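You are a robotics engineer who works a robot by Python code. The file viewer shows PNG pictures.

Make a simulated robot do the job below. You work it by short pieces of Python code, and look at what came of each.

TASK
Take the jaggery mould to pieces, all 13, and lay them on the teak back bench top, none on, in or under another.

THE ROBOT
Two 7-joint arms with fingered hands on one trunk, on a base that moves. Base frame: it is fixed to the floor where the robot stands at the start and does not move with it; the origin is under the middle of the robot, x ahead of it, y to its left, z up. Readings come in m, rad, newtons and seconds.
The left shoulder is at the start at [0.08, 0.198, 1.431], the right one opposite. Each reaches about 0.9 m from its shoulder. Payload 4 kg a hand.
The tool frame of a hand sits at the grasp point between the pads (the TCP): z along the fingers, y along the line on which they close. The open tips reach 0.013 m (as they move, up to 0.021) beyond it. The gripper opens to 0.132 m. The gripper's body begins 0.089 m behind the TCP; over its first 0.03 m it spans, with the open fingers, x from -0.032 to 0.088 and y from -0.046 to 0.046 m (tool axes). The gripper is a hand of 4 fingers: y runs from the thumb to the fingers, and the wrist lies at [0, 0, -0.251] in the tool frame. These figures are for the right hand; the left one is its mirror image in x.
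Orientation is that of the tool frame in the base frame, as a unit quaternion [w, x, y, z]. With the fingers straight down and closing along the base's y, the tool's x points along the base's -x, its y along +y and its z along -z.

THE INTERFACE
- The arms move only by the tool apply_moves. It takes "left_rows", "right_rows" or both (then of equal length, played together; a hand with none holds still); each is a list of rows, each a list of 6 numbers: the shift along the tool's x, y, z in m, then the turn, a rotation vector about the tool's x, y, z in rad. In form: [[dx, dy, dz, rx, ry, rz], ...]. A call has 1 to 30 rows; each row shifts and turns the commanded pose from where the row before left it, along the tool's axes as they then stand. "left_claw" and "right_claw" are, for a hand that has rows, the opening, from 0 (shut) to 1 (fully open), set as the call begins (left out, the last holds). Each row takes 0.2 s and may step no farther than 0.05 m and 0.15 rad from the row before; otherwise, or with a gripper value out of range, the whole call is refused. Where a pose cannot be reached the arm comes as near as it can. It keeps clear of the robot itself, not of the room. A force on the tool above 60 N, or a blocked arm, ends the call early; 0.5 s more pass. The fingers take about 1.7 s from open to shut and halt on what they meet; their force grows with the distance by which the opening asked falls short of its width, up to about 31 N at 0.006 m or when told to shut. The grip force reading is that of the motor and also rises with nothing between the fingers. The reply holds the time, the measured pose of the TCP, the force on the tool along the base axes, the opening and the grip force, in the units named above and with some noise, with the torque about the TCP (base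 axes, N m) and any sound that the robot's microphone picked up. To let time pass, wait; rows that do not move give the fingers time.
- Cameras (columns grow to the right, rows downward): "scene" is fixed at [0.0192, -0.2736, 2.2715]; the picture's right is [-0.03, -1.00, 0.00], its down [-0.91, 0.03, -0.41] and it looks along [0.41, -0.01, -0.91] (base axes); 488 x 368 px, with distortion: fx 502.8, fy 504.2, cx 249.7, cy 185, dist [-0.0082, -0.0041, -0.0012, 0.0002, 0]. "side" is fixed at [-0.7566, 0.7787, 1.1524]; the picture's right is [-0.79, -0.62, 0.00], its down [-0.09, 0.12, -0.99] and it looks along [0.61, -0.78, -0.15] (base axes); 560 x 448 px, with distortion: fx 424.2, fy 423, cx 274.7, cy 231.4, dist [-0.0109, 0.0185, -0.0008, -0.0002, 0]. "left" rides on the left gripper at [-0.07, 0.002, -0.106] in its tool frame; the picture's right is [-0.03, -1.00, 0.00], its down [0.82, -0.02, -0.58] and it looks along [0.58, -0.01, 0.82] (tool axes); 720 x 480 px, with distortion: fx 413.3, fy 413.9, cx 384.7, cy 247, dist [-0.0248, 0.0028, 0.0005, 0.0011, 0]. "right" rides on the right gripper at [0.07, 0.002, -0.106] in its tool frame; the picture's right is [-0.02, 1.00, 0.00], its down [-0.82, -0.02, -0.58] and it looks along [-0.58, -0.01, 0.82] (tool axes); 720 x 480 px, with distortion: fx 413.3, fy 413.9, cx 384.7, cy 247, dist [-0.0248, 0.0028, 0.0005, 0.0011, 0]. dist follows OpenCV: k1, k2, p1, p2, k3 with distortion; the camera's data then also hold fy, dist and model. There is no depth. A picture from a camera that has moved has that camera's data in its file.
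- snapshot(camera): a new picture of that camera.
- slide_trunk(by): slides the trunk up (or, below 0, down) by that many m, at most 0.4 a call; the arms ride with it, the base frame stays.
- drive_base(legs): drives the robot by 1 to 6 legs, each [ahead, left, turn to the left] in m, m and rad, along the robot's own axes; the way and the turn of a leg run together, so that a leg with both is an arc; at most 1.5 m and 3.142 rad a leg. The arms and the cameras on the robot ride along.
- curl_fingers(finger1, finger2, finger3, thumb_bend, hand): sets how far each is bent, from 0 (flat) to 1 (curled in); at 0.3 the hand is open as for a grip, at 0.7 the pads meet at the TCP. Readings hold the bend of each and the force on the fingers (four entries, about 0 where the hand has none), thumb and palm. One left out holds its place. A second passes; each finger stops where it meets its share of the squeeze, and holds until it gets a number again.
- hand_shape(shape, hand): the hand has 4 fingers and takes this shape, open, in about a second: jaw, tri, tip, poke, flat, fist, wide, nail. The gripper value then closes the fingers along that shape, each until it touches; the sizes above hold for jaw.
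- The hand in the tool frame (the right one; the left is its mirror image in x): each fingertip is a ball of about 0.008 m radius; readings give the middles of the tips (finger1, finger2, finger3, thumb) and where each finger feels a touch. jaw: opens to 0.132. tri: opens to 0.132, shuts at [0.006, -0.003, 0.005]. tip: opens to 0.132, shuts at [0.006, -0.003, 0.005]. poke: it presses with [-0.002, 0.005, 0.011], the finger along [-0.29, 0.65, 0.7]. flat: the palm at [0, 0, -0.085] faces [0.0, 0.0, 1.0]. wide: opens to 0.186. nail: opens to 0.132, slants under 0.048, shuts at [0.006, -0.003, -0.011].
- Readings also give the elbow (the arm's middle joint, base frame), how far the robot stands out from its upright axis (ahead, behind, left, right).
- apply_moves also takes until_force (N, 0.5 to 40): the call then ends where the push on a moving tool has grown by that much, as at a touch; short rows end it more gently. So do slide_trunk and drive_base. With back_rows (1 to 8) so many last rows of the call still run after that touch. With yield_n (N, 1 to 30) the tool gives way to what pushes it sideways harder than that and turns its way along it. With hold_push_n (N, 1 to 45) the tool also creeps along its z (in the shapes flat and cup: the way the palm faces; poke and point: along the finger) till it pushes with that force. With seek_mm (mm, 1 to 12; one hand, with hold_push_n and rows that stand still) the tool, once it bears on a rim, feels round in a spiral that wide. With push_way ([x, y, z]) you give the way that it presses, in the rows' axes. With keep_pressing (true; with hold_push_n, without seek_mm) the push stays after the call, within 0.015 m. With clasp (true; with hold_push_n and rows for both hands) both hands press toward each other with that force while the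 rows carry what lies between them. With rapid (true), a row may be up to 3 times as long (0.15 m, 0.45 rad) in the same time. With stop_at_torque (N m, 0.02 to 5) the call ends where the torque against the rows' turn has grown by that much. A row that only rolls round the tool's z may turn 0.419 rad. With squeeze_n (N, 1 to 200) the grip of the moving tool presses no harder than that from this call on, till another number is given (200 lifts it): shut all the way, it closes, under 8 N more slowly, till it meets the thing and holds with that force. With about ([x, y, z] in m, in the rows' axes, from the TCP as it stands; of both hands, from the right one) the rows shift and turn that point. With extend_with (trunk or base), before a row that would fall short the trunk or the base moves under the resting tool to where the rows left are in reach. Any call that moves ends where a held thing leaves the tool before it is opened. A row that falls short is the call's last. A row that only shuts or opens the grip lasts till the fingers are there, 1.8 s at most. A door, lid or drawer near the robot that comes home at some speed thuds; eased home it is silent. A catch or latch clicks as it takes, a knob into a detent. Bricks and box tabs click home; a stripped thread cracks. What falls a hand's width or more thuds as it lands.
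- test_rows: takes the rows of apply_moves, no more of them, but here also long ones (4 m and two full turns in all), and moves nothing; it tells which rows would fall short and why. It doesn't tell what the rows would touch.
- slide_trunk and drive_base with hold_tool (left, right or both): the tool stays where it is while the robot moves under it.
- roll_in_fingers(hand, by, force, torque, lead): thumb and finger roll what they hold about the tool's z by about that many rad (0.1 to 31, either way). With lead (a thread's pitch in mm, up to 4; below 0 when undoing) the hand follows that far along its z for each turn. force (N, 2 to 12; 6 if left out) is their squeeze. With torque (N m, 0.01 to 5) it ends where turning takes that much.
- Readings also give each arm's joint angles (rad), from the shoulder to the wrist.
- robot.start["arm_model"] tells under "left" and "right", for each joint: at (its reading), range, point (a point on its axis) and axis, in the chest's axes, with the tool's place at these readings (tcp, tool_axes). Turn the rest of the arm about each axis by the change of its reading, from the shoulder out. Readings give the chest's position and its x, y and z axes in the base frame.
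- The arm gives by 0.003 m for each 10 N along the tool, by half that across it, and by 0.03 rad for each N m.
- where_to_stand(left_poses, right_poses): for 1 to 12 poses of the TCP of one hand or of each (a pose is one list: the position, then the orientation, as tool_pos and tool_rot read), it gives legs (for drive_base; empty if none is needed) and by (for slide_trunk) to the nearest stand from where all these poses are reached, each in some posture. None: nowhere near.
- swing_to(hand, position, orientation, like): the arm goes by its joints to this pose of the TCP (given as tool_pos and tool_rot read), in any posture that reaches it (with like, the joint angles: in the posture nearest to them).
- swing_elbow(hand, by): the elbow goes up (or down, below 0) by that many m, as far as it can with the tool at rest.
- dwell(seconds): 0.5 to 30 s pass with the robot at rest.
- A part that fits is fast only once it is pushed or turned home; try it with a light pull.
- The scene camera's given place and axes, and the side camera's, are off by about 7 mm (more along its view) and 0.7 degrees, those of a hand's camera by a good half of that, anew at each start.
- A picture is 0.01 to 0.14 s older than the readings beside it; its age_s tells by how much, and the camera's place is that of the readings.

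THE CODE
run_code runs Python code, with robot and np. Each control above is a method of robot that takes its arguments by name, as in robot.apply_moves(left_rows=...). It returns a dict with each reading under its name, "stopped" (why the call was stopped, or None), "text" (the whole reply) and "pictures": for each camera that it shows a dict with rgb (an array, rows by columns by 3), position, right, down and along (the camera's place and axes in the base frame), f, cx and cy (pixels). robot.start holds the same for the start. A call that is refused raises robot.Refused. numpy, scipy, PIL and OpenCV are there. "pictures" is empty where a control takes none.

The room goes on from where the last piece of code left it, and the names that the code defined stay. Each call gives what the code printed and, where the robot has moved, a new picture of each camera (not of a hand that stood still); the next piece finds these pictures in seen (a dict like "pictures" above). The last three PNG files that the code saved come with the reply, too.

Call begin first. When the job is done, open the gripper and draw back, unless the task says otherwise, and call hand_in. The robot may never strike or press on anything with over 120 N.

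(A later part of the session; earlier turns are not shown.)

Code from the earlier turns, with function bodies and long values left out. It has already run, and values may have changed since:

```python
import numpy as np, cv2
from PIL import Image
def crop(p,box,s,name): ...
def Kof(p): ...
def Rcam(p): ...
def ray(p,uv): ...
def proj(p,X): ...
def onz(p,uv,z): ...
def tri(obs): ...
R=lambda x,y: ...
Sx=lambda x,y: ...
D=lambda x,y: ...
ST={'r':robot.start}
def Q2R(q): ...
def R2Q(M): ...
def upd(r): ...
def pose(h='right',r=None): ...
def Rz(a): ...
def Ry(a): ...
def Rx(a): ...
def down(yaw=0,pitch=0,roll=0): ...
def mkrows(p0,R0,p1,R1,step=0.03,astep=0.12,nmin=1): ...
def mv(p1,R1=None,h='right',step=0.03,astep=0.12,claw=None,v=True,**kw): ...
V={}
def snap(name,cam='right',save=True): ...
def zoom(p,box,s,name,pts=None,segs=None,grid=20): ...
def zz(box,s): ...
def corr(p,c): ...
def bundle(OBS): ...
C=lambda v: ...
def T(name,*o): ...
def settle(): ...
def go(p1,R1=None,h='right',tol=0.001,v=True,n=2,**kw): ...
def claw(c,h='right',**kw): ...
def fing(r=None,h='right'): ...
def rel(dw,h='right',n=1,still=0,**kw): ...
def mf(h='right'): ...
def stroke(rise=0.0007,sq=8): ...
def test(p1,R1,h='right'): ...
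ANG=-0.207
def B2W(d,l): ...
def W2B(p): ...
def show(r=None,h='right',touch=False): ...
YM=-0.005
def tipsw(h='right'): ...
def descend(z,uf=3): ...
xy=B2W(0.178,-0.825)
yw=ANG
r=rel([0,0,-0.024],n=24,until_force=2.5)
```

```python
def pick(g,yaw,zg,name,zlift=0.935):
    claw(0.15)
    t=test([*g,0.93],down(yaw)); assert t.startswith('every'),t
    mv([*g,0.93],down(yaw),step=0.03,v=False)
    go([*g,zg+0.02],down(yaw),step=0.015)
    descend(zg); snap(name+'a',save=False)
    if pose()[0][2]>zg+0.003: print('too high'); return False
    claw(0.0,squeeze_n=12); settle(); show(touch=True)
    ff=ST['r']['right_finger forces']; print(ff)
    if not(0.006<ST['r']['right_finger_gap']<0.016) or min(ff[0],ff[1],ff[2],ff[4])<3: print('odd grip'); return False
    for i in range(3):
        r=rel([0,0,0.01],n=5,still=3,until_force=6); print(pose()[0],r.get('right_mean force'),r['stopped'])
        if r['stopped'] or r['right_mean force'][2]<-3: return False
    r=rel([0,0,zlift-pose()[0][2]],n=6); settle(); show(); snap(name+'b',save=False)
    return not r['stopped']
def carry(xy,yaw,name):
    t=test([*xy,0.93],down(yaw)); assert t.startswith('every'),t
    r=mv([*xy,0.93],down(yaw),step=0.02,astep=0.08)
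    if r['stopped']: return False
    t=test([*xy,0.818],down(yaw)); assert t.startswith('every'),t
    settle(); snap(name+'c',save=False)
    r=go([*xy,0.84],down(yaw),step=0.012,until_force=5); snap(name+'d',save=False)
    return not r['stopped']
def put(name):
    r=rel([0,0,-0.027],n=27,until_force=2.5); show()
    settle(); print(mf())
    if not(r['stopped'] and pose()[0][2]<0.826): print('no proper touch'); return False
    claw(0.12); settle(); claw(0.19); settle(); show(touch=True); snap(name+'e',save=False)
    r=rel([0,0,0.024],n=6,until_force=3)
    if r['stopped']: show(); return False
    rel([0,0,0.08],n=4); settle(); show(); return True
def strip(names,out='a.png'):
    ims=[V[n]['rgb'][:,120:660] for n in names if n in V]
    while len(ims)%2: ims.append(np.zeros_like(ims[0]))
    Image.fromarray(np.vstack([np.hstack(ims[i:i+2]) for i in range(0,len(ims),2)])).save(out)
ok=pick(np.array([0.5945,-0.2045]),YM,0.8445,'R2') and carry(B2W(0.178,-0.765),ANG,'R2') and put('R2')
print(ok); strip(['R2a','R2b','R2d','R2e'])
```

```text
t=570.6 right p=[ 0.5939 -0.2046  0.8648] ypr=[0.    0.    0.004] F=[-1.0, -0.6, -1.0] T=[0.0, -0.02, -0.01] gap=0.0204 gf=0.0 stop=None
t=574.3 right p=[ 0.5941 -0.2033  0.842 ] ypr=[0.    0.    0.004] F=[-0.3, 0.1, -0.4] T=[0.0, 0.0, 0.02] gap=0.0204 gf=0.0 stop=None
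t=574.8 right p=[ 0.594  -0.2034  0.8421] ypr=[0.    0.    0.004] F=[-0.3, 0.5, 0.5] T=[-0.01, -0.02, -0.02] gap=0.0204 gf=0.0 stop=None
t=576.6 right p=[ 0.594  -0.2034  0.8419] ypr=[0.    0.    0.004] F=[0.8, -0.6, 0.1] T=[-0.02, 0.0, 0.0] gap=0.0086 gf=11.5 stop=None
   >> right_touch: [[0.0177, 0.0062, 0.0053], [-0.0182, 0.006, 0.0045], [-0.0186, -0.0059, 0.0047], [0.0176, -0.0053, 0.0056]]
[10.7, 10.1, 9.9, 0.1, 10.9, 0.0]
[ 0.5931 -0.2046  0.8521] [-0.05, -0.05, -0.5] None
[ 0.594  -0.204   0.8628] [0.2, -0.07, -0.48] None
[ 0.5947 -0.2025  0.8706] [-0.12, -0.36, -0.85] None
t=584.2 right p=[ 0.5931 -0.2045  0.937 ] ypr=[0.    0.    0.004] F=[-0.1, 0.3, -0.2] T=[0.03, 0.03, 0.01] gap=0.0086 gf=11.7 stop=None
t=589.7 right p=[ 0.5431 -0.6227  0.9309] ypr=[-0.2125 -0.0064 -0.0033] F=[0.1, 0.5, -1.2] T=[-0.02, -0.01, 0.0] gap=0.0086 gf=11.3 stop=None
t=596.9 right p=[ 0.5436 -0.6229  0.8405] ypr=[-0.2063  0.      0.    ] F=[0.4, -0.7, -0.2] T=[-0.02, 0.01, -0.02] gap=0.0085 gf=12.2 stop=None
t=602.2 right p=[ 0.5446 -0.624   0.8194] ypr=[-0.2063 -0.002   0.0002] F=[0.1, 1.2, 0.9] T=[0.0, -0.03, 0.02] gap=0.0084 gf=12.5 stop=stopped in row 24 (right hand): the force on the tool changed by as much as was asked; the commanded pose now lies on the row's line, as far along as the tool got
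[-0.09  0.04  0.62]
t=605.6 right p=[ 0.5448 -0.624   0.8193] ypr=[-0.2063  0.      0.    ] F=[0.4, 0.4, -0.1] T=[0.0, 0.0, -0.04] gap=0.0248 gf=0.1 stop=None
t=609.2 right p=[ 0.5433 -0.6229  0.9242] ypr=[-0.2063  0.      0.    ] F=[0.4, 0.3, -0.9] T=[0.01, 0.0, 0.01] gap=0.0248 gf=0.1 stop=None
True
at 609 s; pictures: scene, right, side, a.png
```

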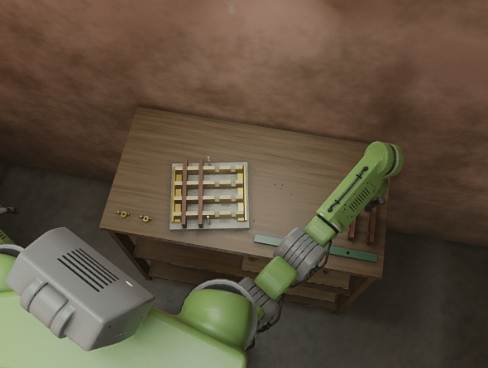

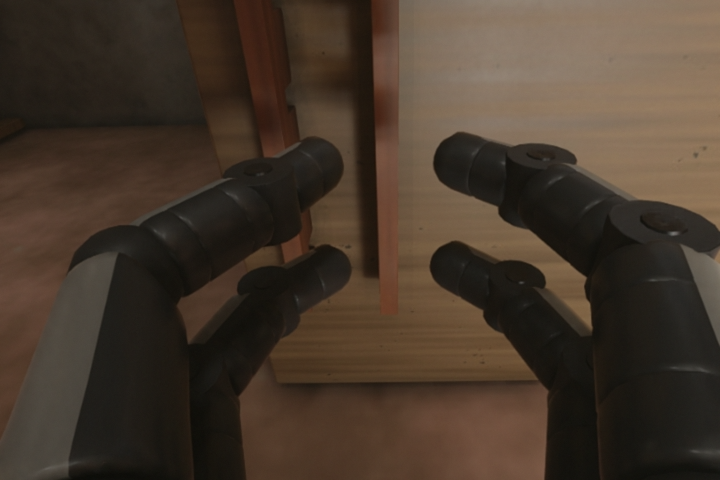

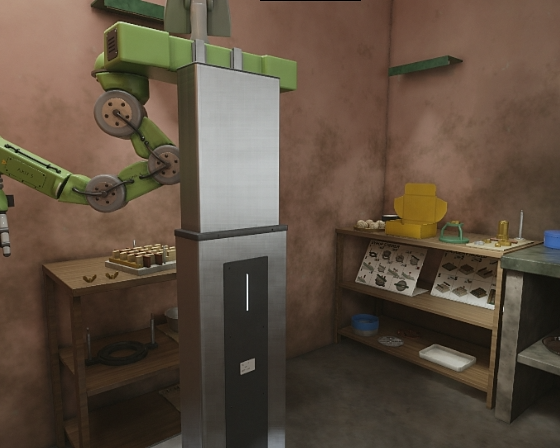

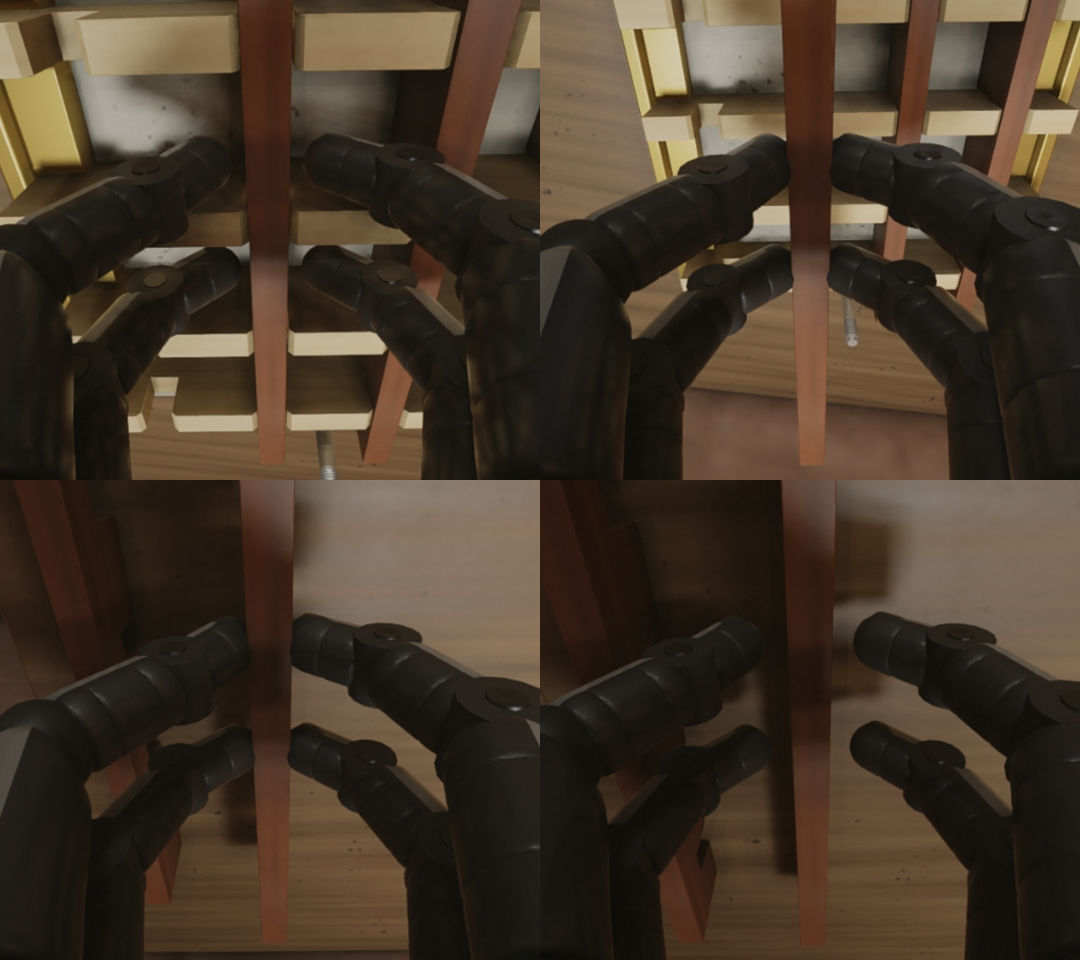

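```python
ok=pick(np.array([0.595,-0.1557]),YM,0.8455,'R3') and carry(B2W(0.178,-0.705),ANG,'R3') and put('R3')
print(ok); strip(['R3a','R3b','R3d','R3e'])
```

```text
t=618.3 right p=[ 0.5935 -0.156   0.8661] ypr=[-0.008  0.002 -0.002] F=[-0.1, 0.2, 0.3] T=[0.02, -0.01, -0.02] gap=0.0189 gf=0.0 stop=None
t=622.0 right p=[ 0.5933 -0.1566  0.8456] ypr=[-0.008  0.002 -0.002] F=[-0.3, -0.2, -0.3] T=[0.0, -0.05, 0.0] gap=0.0189 gf=0.1 stop=None
t=622.5 right p=[ 0.5933 -0.1566  0.8457] ypr=[-0.008  0.002 -0.002] F=[0.0, 0.4, -0.5] T=[-0.02, 0.01, -0.01] gap=0.0189 gf=0.0 stop=None
t=624.3 right p=[ 0.5932 -0.1565  0.8454] ypr=[-0.008  0.004 -0.002] F=[0.4, 0.0, 0.4] T=[0.02, 0.03, 0.01] gap=0.0076 gf=11.7 stop=None
   >> right_touch: [[0.0174, 0.0061, 0.0054], [-0.0173, 0.0075, 0.0043], [-0.018, -0.0046, 0.0055], [0.0181, -0.0049, 0.0048]]
[11.3, 10.4, 10.1, 0.0, 11.3, 0.1]
[ 0.5937 -0.1569  0.855 ] [0.1, 0.75, -1.02] None
[ 0.5941 -0.1565  0.8659] [-0.25, 0.12, -0.89] None
[ 0.5953 -0.1567  0.8752] [-0.74, -0.4, -0.56] None
t=631.8 right p=[ 0.5948 -0.1554  0.9349] ypr=[-0.008  0.002 -0.002] F=[0.2, -0.6, -1.4] T=[0.01, 0.04, 0.02] gap=0.0076 gf=11.3 stop=None
t=637.1 right p=[ 0.5573 -0.5645  0.928 ] ypr=[-0.2023  0.0004  0.004 ] F=[-0.5, -0.2, -0.2] T=[0.0, 0.02, 0.0] gap=0.0076 gf=11.9 stop=None
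t=644.3 right p=[ 0.5575 -0.5635  0.8392] ypr=[-0.2083  0.0022  0.0018] F=[-0.2, -0.5, -0.7] T=[-0.01, 0.03, 0.01] gap=0.0076 gf=12.3 stop=None
t=649.1 right p=[ 0.5559 -0.5646  0.8215] ypr=[-0.2083  0.0022  0.0018] F=[-0.7, 0.3, -0.2] T=[0.0, 0.02, -0.01] gap=0.0076 gf=11.8 stop=stopped in row 21 (right hand): the force on the tool changed by as much as was asked; the commanded pose now lies on the row's line, as far along as the tool got
[ 0.01 -0.18 -0.16]
t=652.5 right p=[ 0.5575 -0.565   0.8217] ypr=[-0.2083  0.0022  0.0018] F=[-0.5, -0.5, -0.5] T=[-0.02, -0.01, 0.04] gap=0.0242 gf=0.0 stop=None
t=656.0 right p=[ 0.5558 -0.5647  0.9277] ypr=[-0.2083  0.0002  0.002 ] F=[-0.3, -0.5, -0.2] T=[-0.02, -0.02, -0.01] gap=0.0243 gf=0.2 stop=None
True
at 656 s; pictures: scene, right, side, a.png
```

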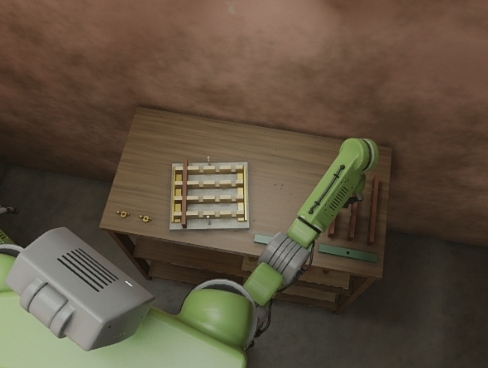

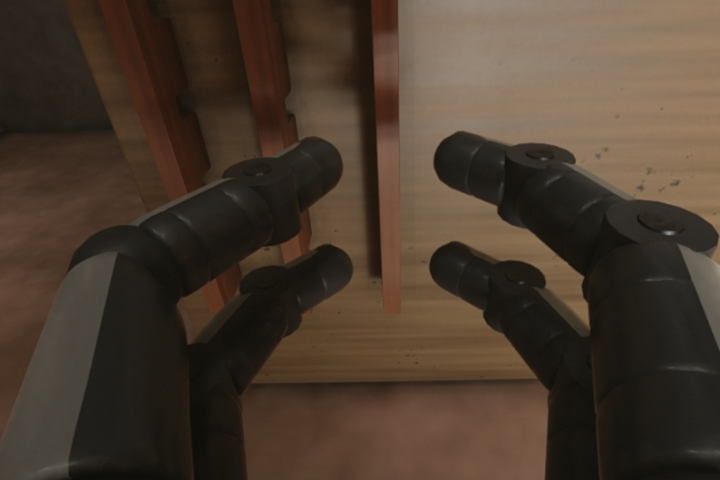

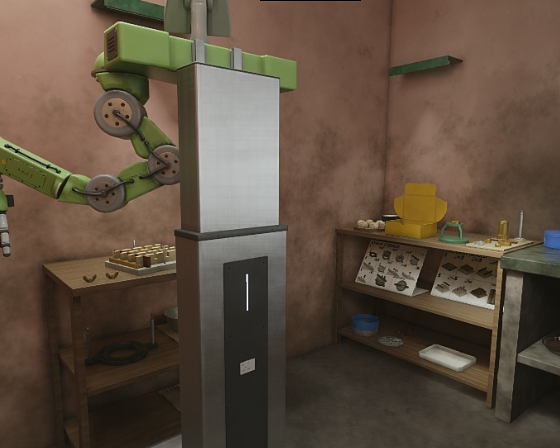

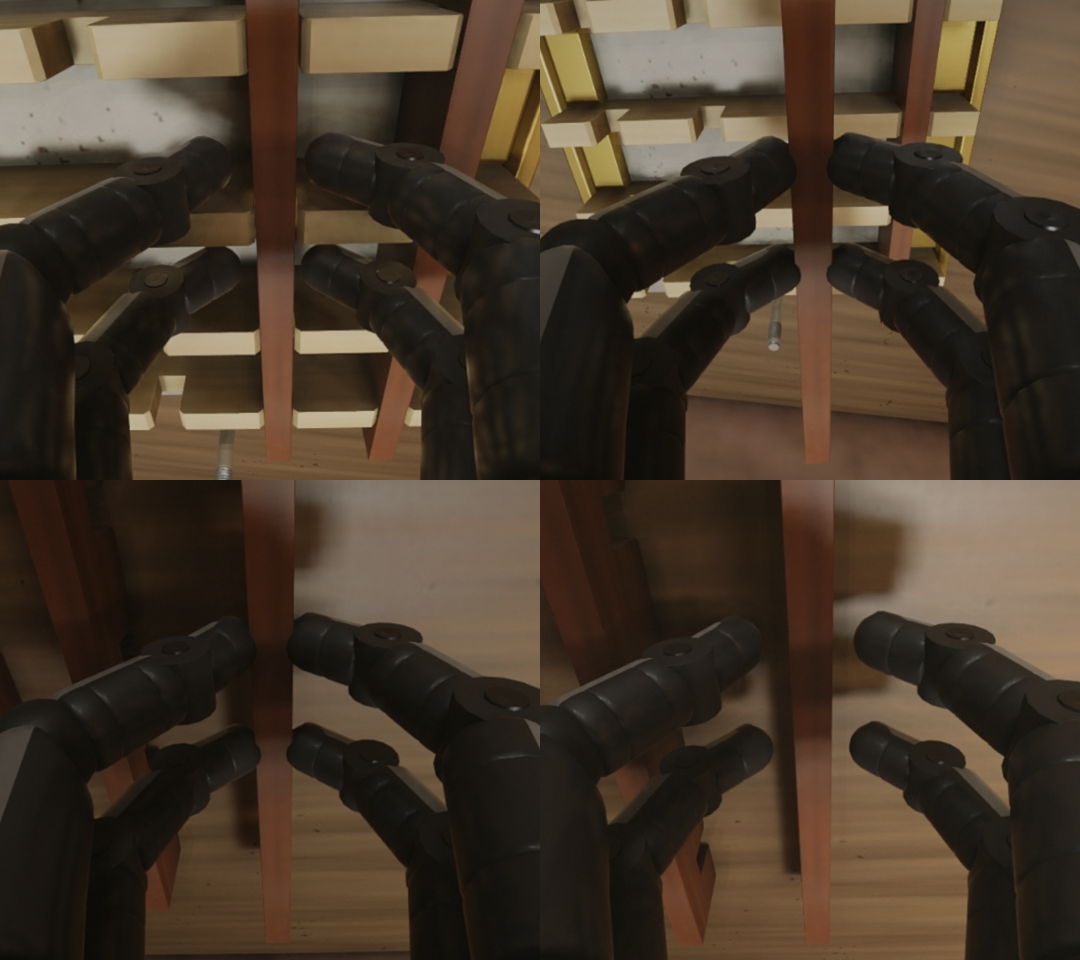

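```python
ok=pick(np.array([0.5955,-0.1062]),YM,0.845,'R4') and carry(B2W(0.178,-0.645),ANG,'R4') and put('R4')
print(ok); strip(['R4a','R4b','R4d','R4e'])
if ok:
    claw(1.0)
    print(test([0.62,-0.09,0.95],down(-np.pi/2)))
    go([0.62,-0.09,0.95],down(-np.pi/2)); snap('m3',save=False); zoom('m3',(170,0,630,400),2.5,'b.png')
```

```text
t=665.0 right p=[ 0.5959 -0.1067  0.8642] ypr=[-0.004  0.     0.002] F=[0.9, -0.3, 0.2] T=[0.03, 0.01, 0.01] gap=0.0195 gf=0.1 stop=None
t=668.2 right p=[ 0.5962 -0.1062  0.846 ] ypr=[-0.004  0.     0.002] F=[0.0, -0.8, 1.0] T=[0.03, 0.0, 0.0] gap=0.0195 gf=0.1 stop=None
t=668.7 right p=[ 0.5961 -0.1062  0.8461] ypr=[-0.004  0.     0.002] F=[0.0, -0.2, -0.1] T=[0.03, 0.0, -0.01] gap=0.0195 gf=0.1 stop=None
t=670.5 right p=[ 0.5957 -0.1056  0.8446] ypr=[-0.004  0.     0.002] F=[0.6, 1.4, 0.3] T=[0.01, -0.01, -0.03] gap=0.0086 gf=12.5 stop=None
   >> right_touch: [[0.018, 0.0067, 0.0053], [-0.0182, 0.0066, 0.0049], [-0.0177, -0.006, 0.0051], [0.0183, -0.0047, 0.0047]]
[10.1, 10.7, 10.2, 0.1, 9.9, 0.0]
[ 0.5961 -0.1071  0.8547] [0.39, 0.76, -1.18] None
[ 0.5962 -0.1058  0.8656] [-0.24, 0.26, -1.34] None
[ 0.5968 -0.107   0.8745] [-0.76, 0.69, -1.27] None
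t=678.0 right p=[ 0.595  -0.1067  0.9357] ypr=[-0.004  0.     0.002] F=[-0.5, 0.2, -1.1] T=[0.03, 0.03, 0.01] gap=0.0086 gf=11.7 stop=None
t=683.4 right p=[ 0.5698 -0.5052  0.931 ] ypr=[-0.2043 -0.0044 -0.0036] F=[-0.2, -1.0, -0.4] T=[-0.01, 0.05, -0.02] gap=0.0086 gf=12.1 stop=None
t=690.6 right p=[ 0.5689 -0.5054  0.8402] ypr=[-0.2145  0.0024  0.0038] F=[0.1, -0.6, -0.6] T=[-0.06, 0.03, 0.0] gap=0.0087 gf=12.1 stop=None
t=695.5 right p=[ 0.5675 -0.5055  0.8221] ypr=[-0.2145  0.0024  0.0038] F=[0.0, -0.3, -0.2] T=[0.02, 0.01, 0.0] gap=0.0089 gf=12.3 stop=stopped in row 22 (right hand): the force on the tool changed by as much as was asked; the commanded pose now lies on the row's line, as far along as the tool got
[-0.12  0.14  0.29]
t=698.8 right p=[ 0.5675 -0.5055  0.8221] ypr=[-0.2145  0.0024  0.0038] F=[-0.7, 0.0, 0.8] T=[-0.02, -0.01, -0.02] gap=0.0247 gf=0.0 stop=None
t=702.1 right p=[ 0.5683 -0.5052  0.9246] ypr=[-0.2145  0.0024  0.0038] F=[-0.4, 0.7, -0.3] T=[0.02, 0.02, -0.03] gap=0.0252 gf=0.0 stop=None
True
every row is in reach
t=710.3 right p=[ 0.62   -0.0905  0.9494] ypr=[-1.5736 -0.0057  0.0028] F=[0.1, 0.7, 0.6] T=[-0.03, 0.0, -0.01] gap=0.1316 gf=0.1 stop=None
at 710 s; pictures: scene, right, side, a.png, b.png
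```

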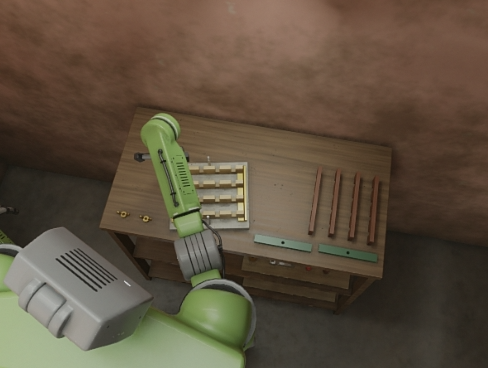

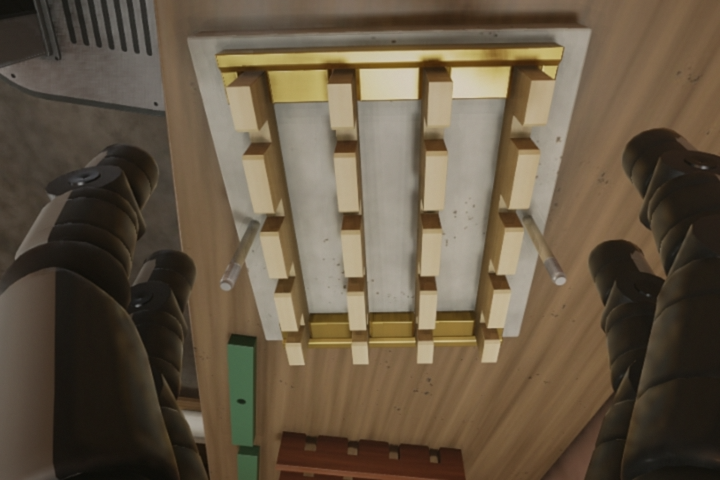

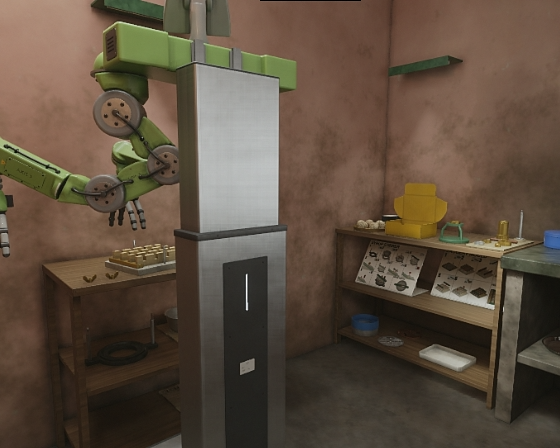

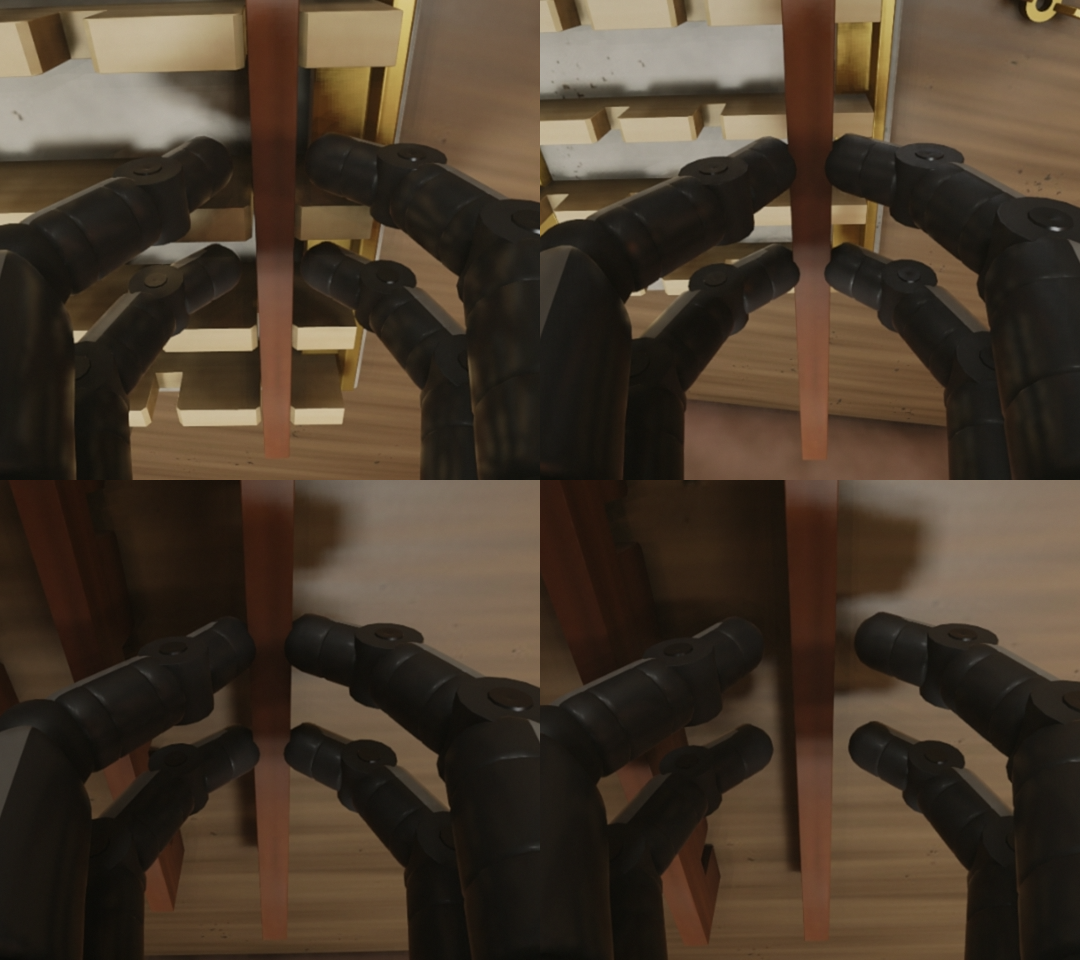

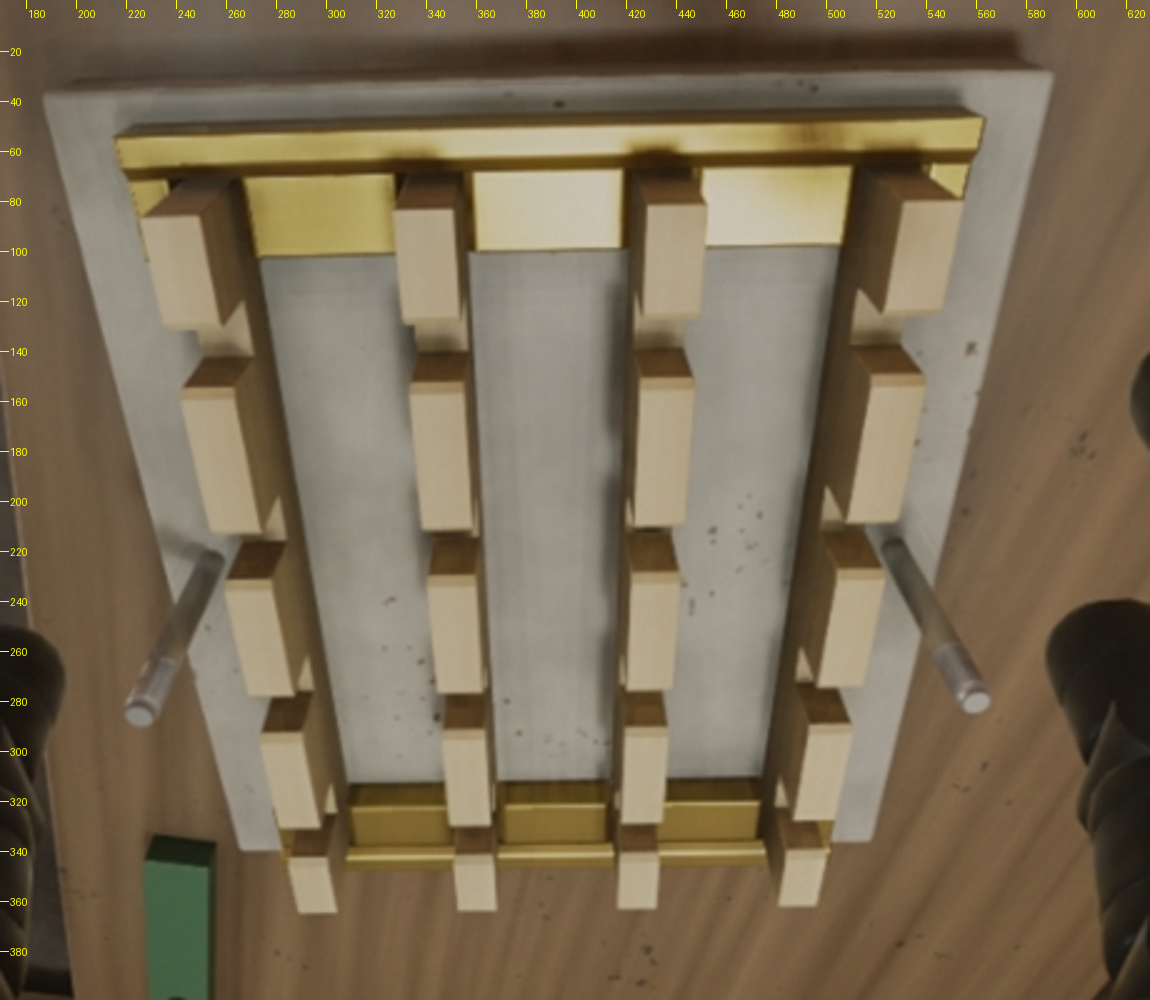

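```python
zm=zz((170,0),2.5)
lft=[((140,217),(199,215)),((394,210),(454,209)),((647,205),(707,204)),((903,200),(962,198))]
rgt=[((299,914),(337,913)),((459,912),(497,911)),((618,909),(657,908)),((778,907),(816,906))]
for n,f in zip(lft,rgt):
    a=np.mean([onz(C('m3'),zm(*q),0.8465) for q in n],0); b=np.mean([onz(C('m3'),zm(*q),0.8465) for q in f],0)
    print(a,b,(a+b)/2,np.arctan2(b[1]-a[1],b[0]-a[0])+np.pi/2)
for q in [(432,318),(438,394),(446,530),(453,586),(460,692),(466,738)]: print(onz(C('m3'),zm(*q),0.8465))
YC=-np.pi/2-0.005
ok=pick(np.array([0.595,-0.155]),YC,0.8425,'C2')
print(ok); strip(['C2a','C2b'])
```

```text
[ 0.5463 -0.0767  0.8465] [ 0.5448 -0.2851  0.8465] [ 0.5455 -0.1809  0.8465] -0.007259197747437218
[ 0.5961 -0.0771  0.8465] [ 0.5946 -0.2856  0.8465] [ 0.5954 -0.1813  0.8465] -0.007141662642948576
[ 0.6453 -0.0774  0.8465] [ 0.6441 -0.2857  0.8465] [ 0.6447 -0.1815  0.8465] -0.005393672681951678
[ 0.6949 -0.0774  0.8465] [ 0.6936 -0.2864  0.8465] [ 0.6943 -0.1819  0.8465] -0.005813913499222778
[ 0.5959 -0.0986  0.8465]
[ 0.5959 -0.1152  0.8465]
[ 0.5951 -0.149   0.8465]
[ 0.5956 -0.1647  0.8465]
[ 0.5951 -0.1978  0.8465]
[ 0.5956 -0.2138  0.8465]
t=718.0 right p=[ 0.5963 -0.1563  0.8625] ypr=[-1.5736 -0.0042 -0.0014] F=[0.6, 0.3, 0.4] T=[0.03, 0.02, 0.0] gap=0.0204 gf=0.1 stop=None
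t=721.5 right p=[ 0.5948 -0.1567  0.8433] ypr=[-1.5736 -0.0042 -0.0014] F=[-0.2, -0.4, -0.9] T=[-0.03, 0.03, 0.0] gap=0.0204 gf=0.0 stop=None
t=722.0 right p=[ 0.5947 -0.1568  0.8432] ypr=[-1.5736 -0.0042 -0.0014] F=[0.3, 0.3, 0.5] T=[-0.01, -0.03, -0.02] gap=0.0204 gf=0.1 stop=None
t=723.7 right p=[ 0.596  -0.1574  0.8424] ypr=[-1.5736 -0.0042 -0.0014] F=[-0.6, 0.3, -0.1] T=[-0.02, -0.05, -0.01] gap=0.0087 gf=12.0 stop=None
   >> right_touch: [[0.0186, 0.0071, 0.0039], [-0.0187, 0.0065, 0.0053], [-0.0183, -0.0054, 0.0059], [0.0183, -0.0045, 0.0054]]
[10.3, 10.6, 10.7, 0.0, 10.2, 0.0]
[ 0.5946 -0.1559  0.8518] [0.04, -0.13, -0.5] None
[ 0.5931 -0.156   0.8631] [-0.25, 0.11, -0.88] None
[ 0.5948 -0.1559  0.8729] [0.03, 0.0, -0.41] None
t=731.3 right p=[ 0.5945 -0.1572  0.9333] ypr=[-1.5736 -0.0042 -0.0014] F=[0.3, -0.1, -1.3] T=[0.03, 0.0, 0.04] gap=0.0089 gf=12.3 stop=None
True
at 731 s; pictures: scene, right, side, a.png
```

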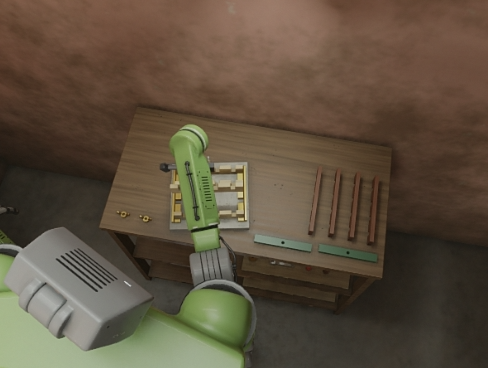

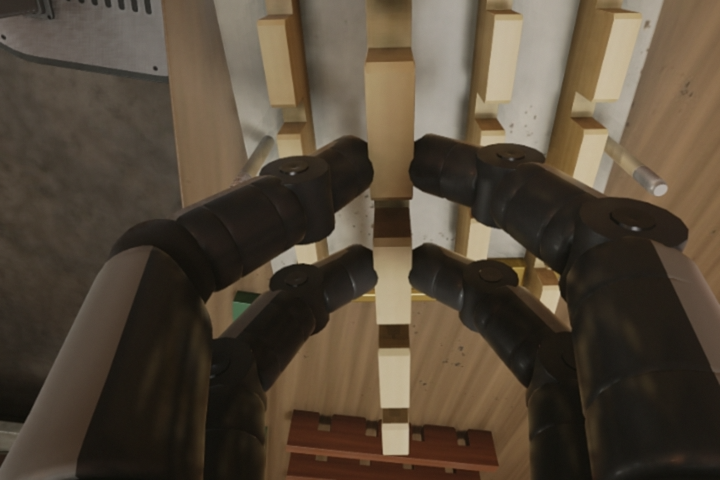

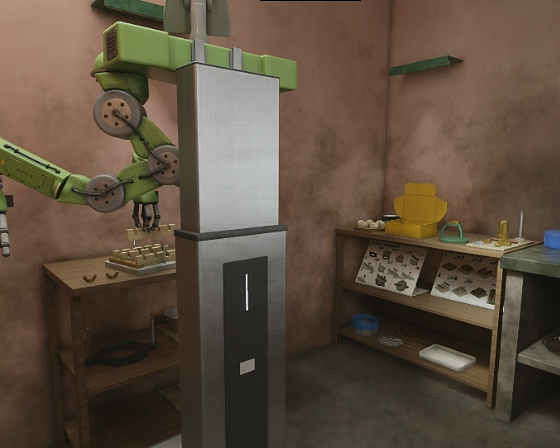

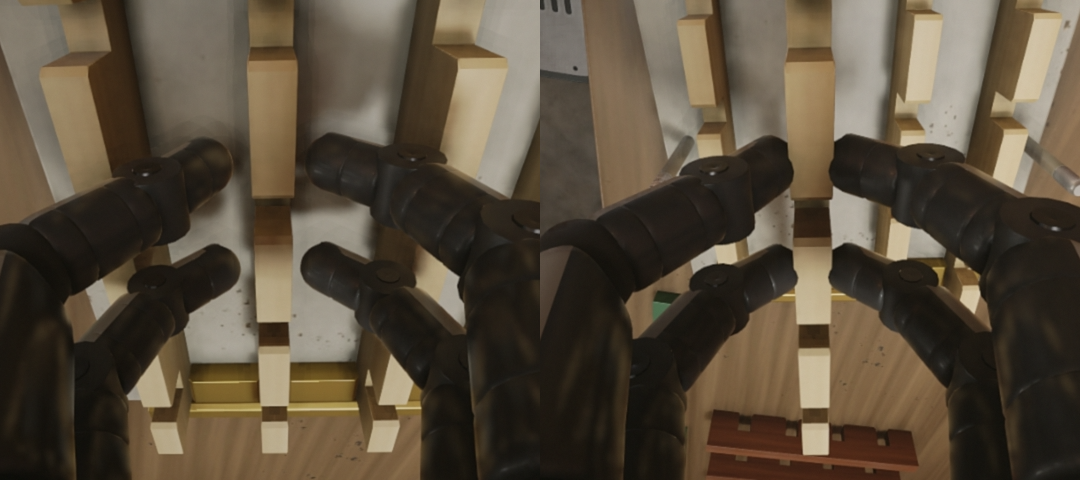

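```python
ok=carry(B2W(0.178,-0.585),ANG,'C2') and put('C2')
print(ok); strip(['C2c','C2d','C2e'])
```

```text
t=735.9 right p=[ 0.58   -0.4466  0.9317] ypr=[-0.2103 -0.0002 -0.002 ] F=[0.7, 0.0, -0.7] T=[-0.02, 0.01, 0.02] gap=0.0094 gf=12.1 stop=None
t=743.2 right p=[ 0.5824 -0.4483  0.8406] ypr=[-0.2043  0.0058 -0.0026] F=[-0.3, 0.1, -0.9] T=[-0.01, 0.01, 0.01] gap=0.0088 gf=12.2 stop=None
t=748.1 right p=[ 0.5809 -0.4473  0.8199] ypr=[-0.2043  0.0058 -0.0026] F=[0.4, -0.5, -0.2] T=[-0.02, -0.01, -0.01] gap=0.0088 gf=12.0 stop=stopped in row 22 (right hand): the force on the tool changed by as much as was asked; the commanded pose now lies on the row's line, as far along as the tool got
[-0.38 -0.04 -0.73]
t=751.5 right p=[ 0.5808 -0.4472  0.8202] ypr=[-0.2043  0.0058 -0.0026] F=[-0.4, -0.2, -0.5] T=[-0.01, 0.0, -0.02] gap=0.0244 gf=0.1 stop=None
t=755.0 right p=[ 0.5818 -0.4494  0.9243] ypr=[-0.2043  0.0058 -0.0026] F=[0.8, -0.4, -0.9] T=[-0.03, 0.02, 0.0] gap=0.0245 gf=0.0 stop=None
True
at 755 s; pictures: scene, right, side, a.png
```

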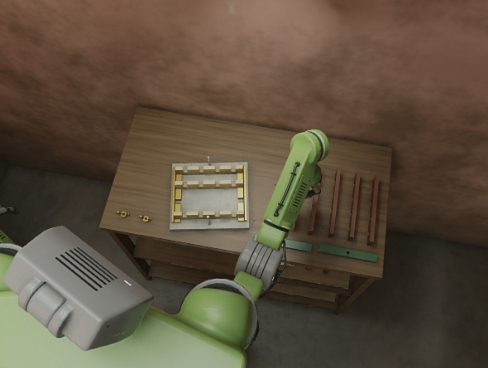

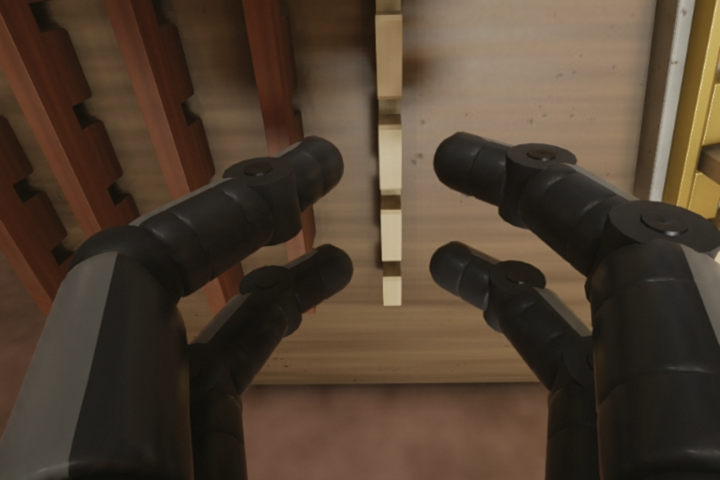

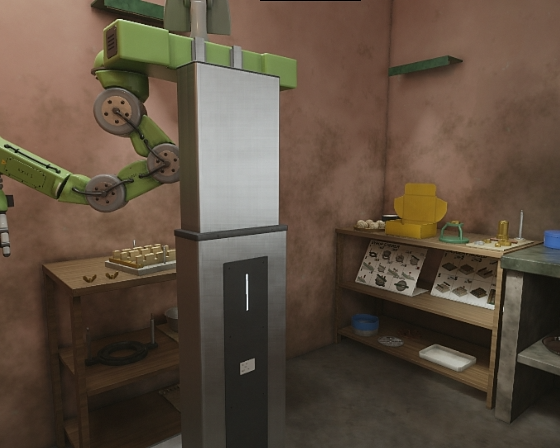

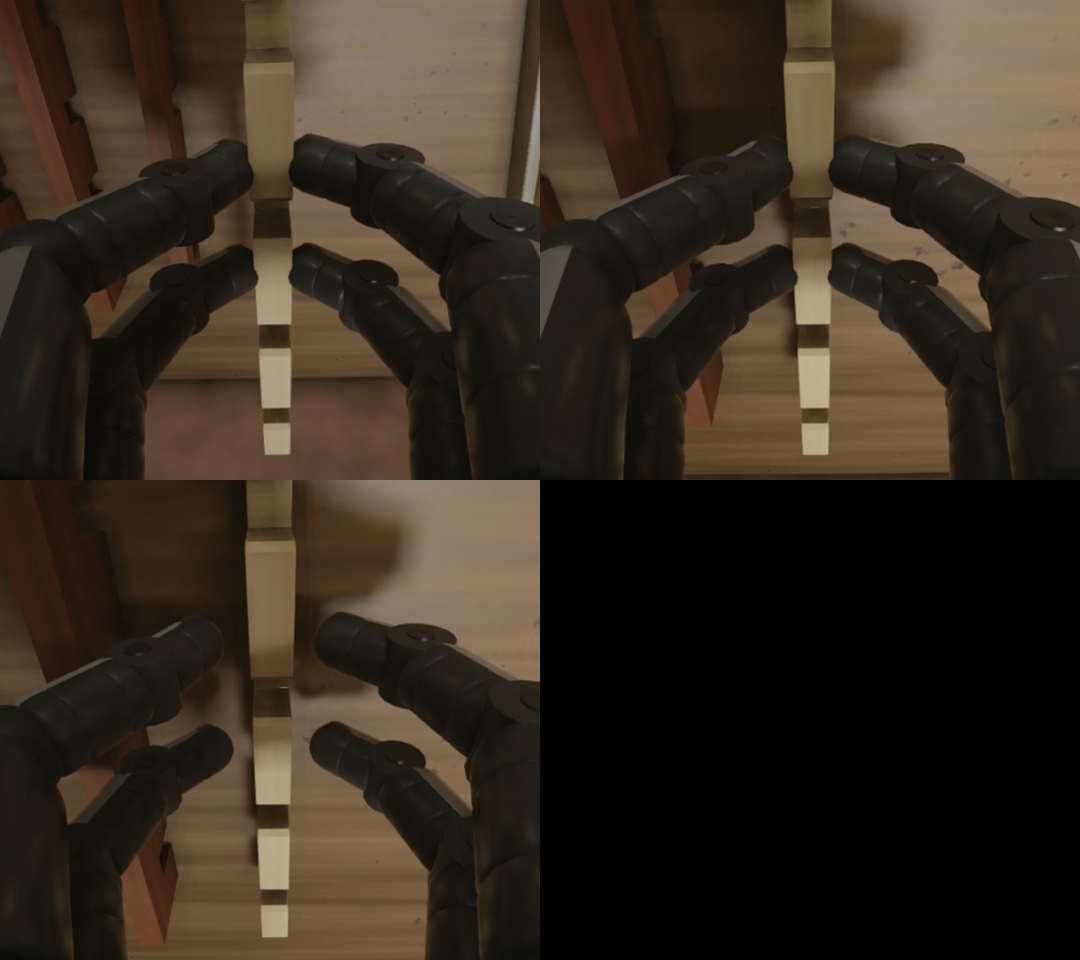

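```python
ok=pick(np.array([0.6447,-0.156]),YC,0.8425,'C3') and carry(B2W(0.178,-0.525),ANG,'C3') and put('C3')
print(ok); strip(['C3a','C3b','C3d','C3e'])
```

```text
t=763.3 right p=[ 0.6441 -0.1569  0.8629] ypr=[-1.5779  0.      0.0028] F=[-0.4, 1.0, 0.4] T=[0.03, -0.03, 0.02] gap=0.0202 gf=0.0 stop=None
t=766.9 right p=[ 0.6445 -0.1562  0.8405] ypr=[-1.5779  0.      0.0028] F=[-0.6, -1.4, 0.2] T=[0.01, 0.01, -0.01] gap=0.0202 gf=0.0 stop=None
t=767.4 right p=[ 0.6444 -0.1563  0.8407] ypr=[-1.5779  0.      0.0028] F=[0.1, -0.6, -0.8] T=[0.0, -0.01, 0.01] gap=0.0202 gf=0.1 stop=None
t=769.2 right p=[ 0.6445 -0.1563  0.8404] ypr=[-1.5793  0.      0.0028] F=[-0.2, 0.4, 0.3] T=[0.07, -0.01, -0.02] gap=0.0088 gf=11.9 stop=None
   >> right_touch: [[0.0178, 0.0065, 0.0052], [-0.0187, 0.0058, 0.0053], [-0.0183, -0.0052, 0.0048], [0.0175, -0.0063, 0.0041]]
[10.3, 11.4, 11.3, 0.0, 10.0, 0.1]
[ 0.6426 -0.1561  0.8512] [0.75, 0.16, -0.59] None
[ 0.6451 -0.1561  0.8624] [-0.24, 0.34, -0.54] None
[ 0.6444 -0.156   0.872 ] [0.24, -0.6, -0.35] None
t=776.7 right p=[ 0.6449 -0.1549  0.9344] ypr=[-1.5765 -0.     -0.0057] F=[0.1, -0.3, -0.3] T=[0.02, 0.0, 0.01] gap=0.0092 gf=12.2 stop=None
t=781.4 right p=[ 0.5926 -0.3885  0.9309] ypr=[-0.2043 -0.004   0.0004] F=[0.7, 0.1, -0.6] T=[0.01, 0.02, -0.01] gap=0.0086 gf=12.3 stop=None
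t=788.6 right p=[ 0.5931 -0.3886  0.8402] ypr=[-0.2043  0.0028  0.0078] F=[-0.2, 0.1, -0.2] T=[0.0, 0.01, -0.01] gap=0.0086 gf=11.8 stop=None
t=794.2 right p=[ 0.5931 -0.3875  0.8175] ypr=[-0.2043  0.0028  0.0078] F=[-0.1, 0.6, 0.2] T=[-0.01, 0.04, 0.0] gap=0.0086 gf=12.2 stop=stopped in row 26 (right hand): the force on the tool changed by as much as was asked; the commanded pose now lies on the row's line, as far along as the tool got
[-0.08  0.21 -0.16]
t=797.6 right p=[ 0.5931 -0.3874  0.817 ] ypr=[-0.2043  0.0008  0.008 ] F=[-0.6, 0.2, 0.1] T=[-0.04, 0.01, -0.01] gap=0.0243 gf=0.2 stop=None
t=800.9 right p=[ 0.5925 -0.3877  0.9213] ypr=[-0.2043  0.0008  0.008 ] F=[-0.7, 0.1, -0.9] T=[0.02, 0.0, 0.01] gap=0.0244 gf=0.0 stop=None
True
at 801 s; pictures: scene, right, side, a.png
```

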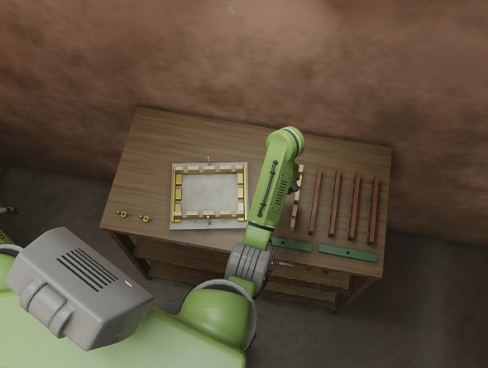

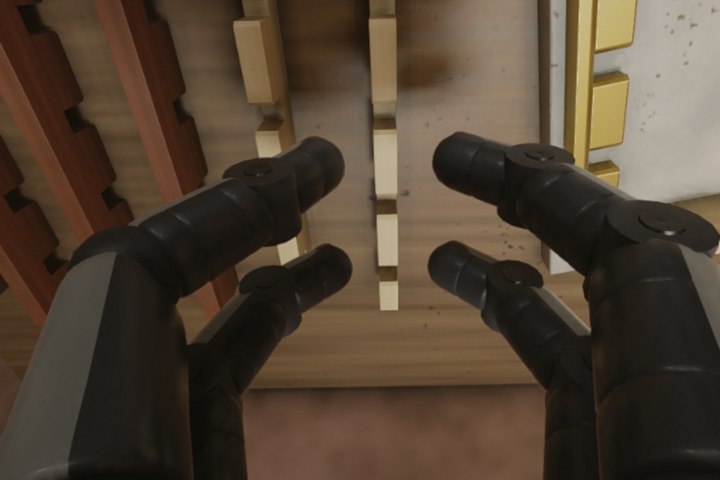

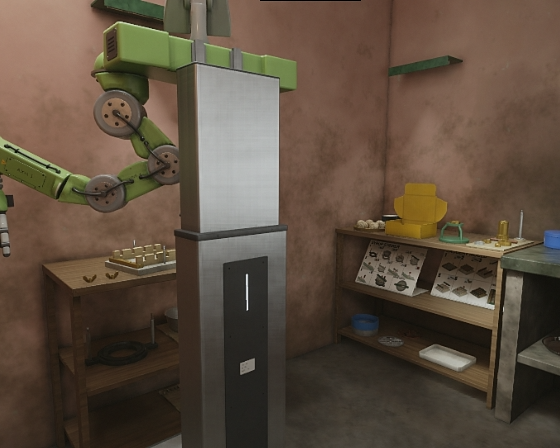

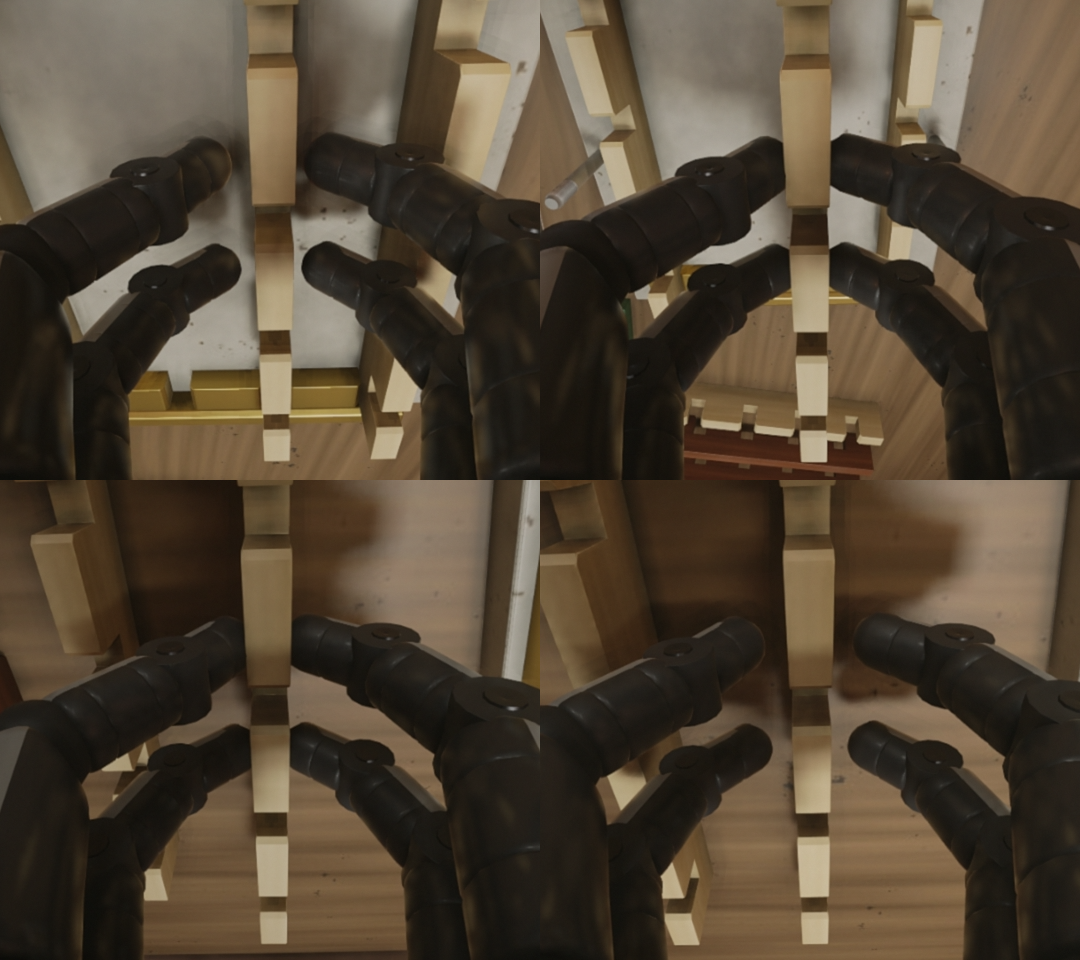

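```python
ok=pick(np.array([0.6945,-0.107]),YC,0.8405,'C4',zlift=0.94)
print(ok); strip(['C4a','C4b'])
print(test([*B2W(0.129,-0.055),0.93],down(ANG)),test([*B2W(0.129,-0.055),0.815],down(ANG)))
```

```text
t=809.7 right p=[ 0.6955 -0.1072  0.8611] ypr=[-1.568  0.     0.   ] F=[0.1, 0.4, -0.5] T=[0.0, -0.02, -0.03] gap=0.0195 gf=0.0 stop=None
t=813.3 right p=[ 0.6957 -0.109   0.8413] ypr=[-1.568  0.     0.   ] F=[0.5, 0.0, -0.4] T=[0.01, -0.02, -0.03] gap=0.0195 gf=0.1 stop=None
t=813.8 right p=[ 0.6957 -0.109   0.8413] ypr=[-1.568  0.     0.   ] F=[-0.3, 0.0, -0.2] T=[0.01, -0.03, 0.01] gap=0.0195 gf=0.1 stop=None
t=815.5 right p=[ 0.6957 -0.109   0.8412] ypr=[-1.568  0.     0.   ] F=[0.7, 0.7, 0.4] T=[-0.01, -0.01, 0.0] gap=0.0075 gf=11.7 stop=None
   >> right_touch: [[0.0176, 0.0057, 0.0047], [-0.0182, 0.0067, 0.005], [-0.0181, -0.0066, 0.0054], [0.0181, -0.0067, 0.0046]]
[10.1, 11.5, 11.3, 0.0, 10.1, 0.0]
[ 0.6949 -0.1082  0.8504] [-0.01, 0.17, -0.63] None
[ 0.6954 -0.1074  0.8601] [-0.07, -0.07, -0.84] None
[ 0.6944 -0.1079  0.8704] [0.01, -0.41, -1.02] None
t=823.3 right p=[ 0.695  -0.1073  0.9408] ypr=[-1.5708  0.     -0.0085] F=[1.3, 0.7, -0.9] T=[0.06, 0.04, 0.02] gap=0.0077 gf=11.9 stop=None
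True
every row is in reach every row is in reach
at 823 s; pictures: scene, right, side, a.png
```

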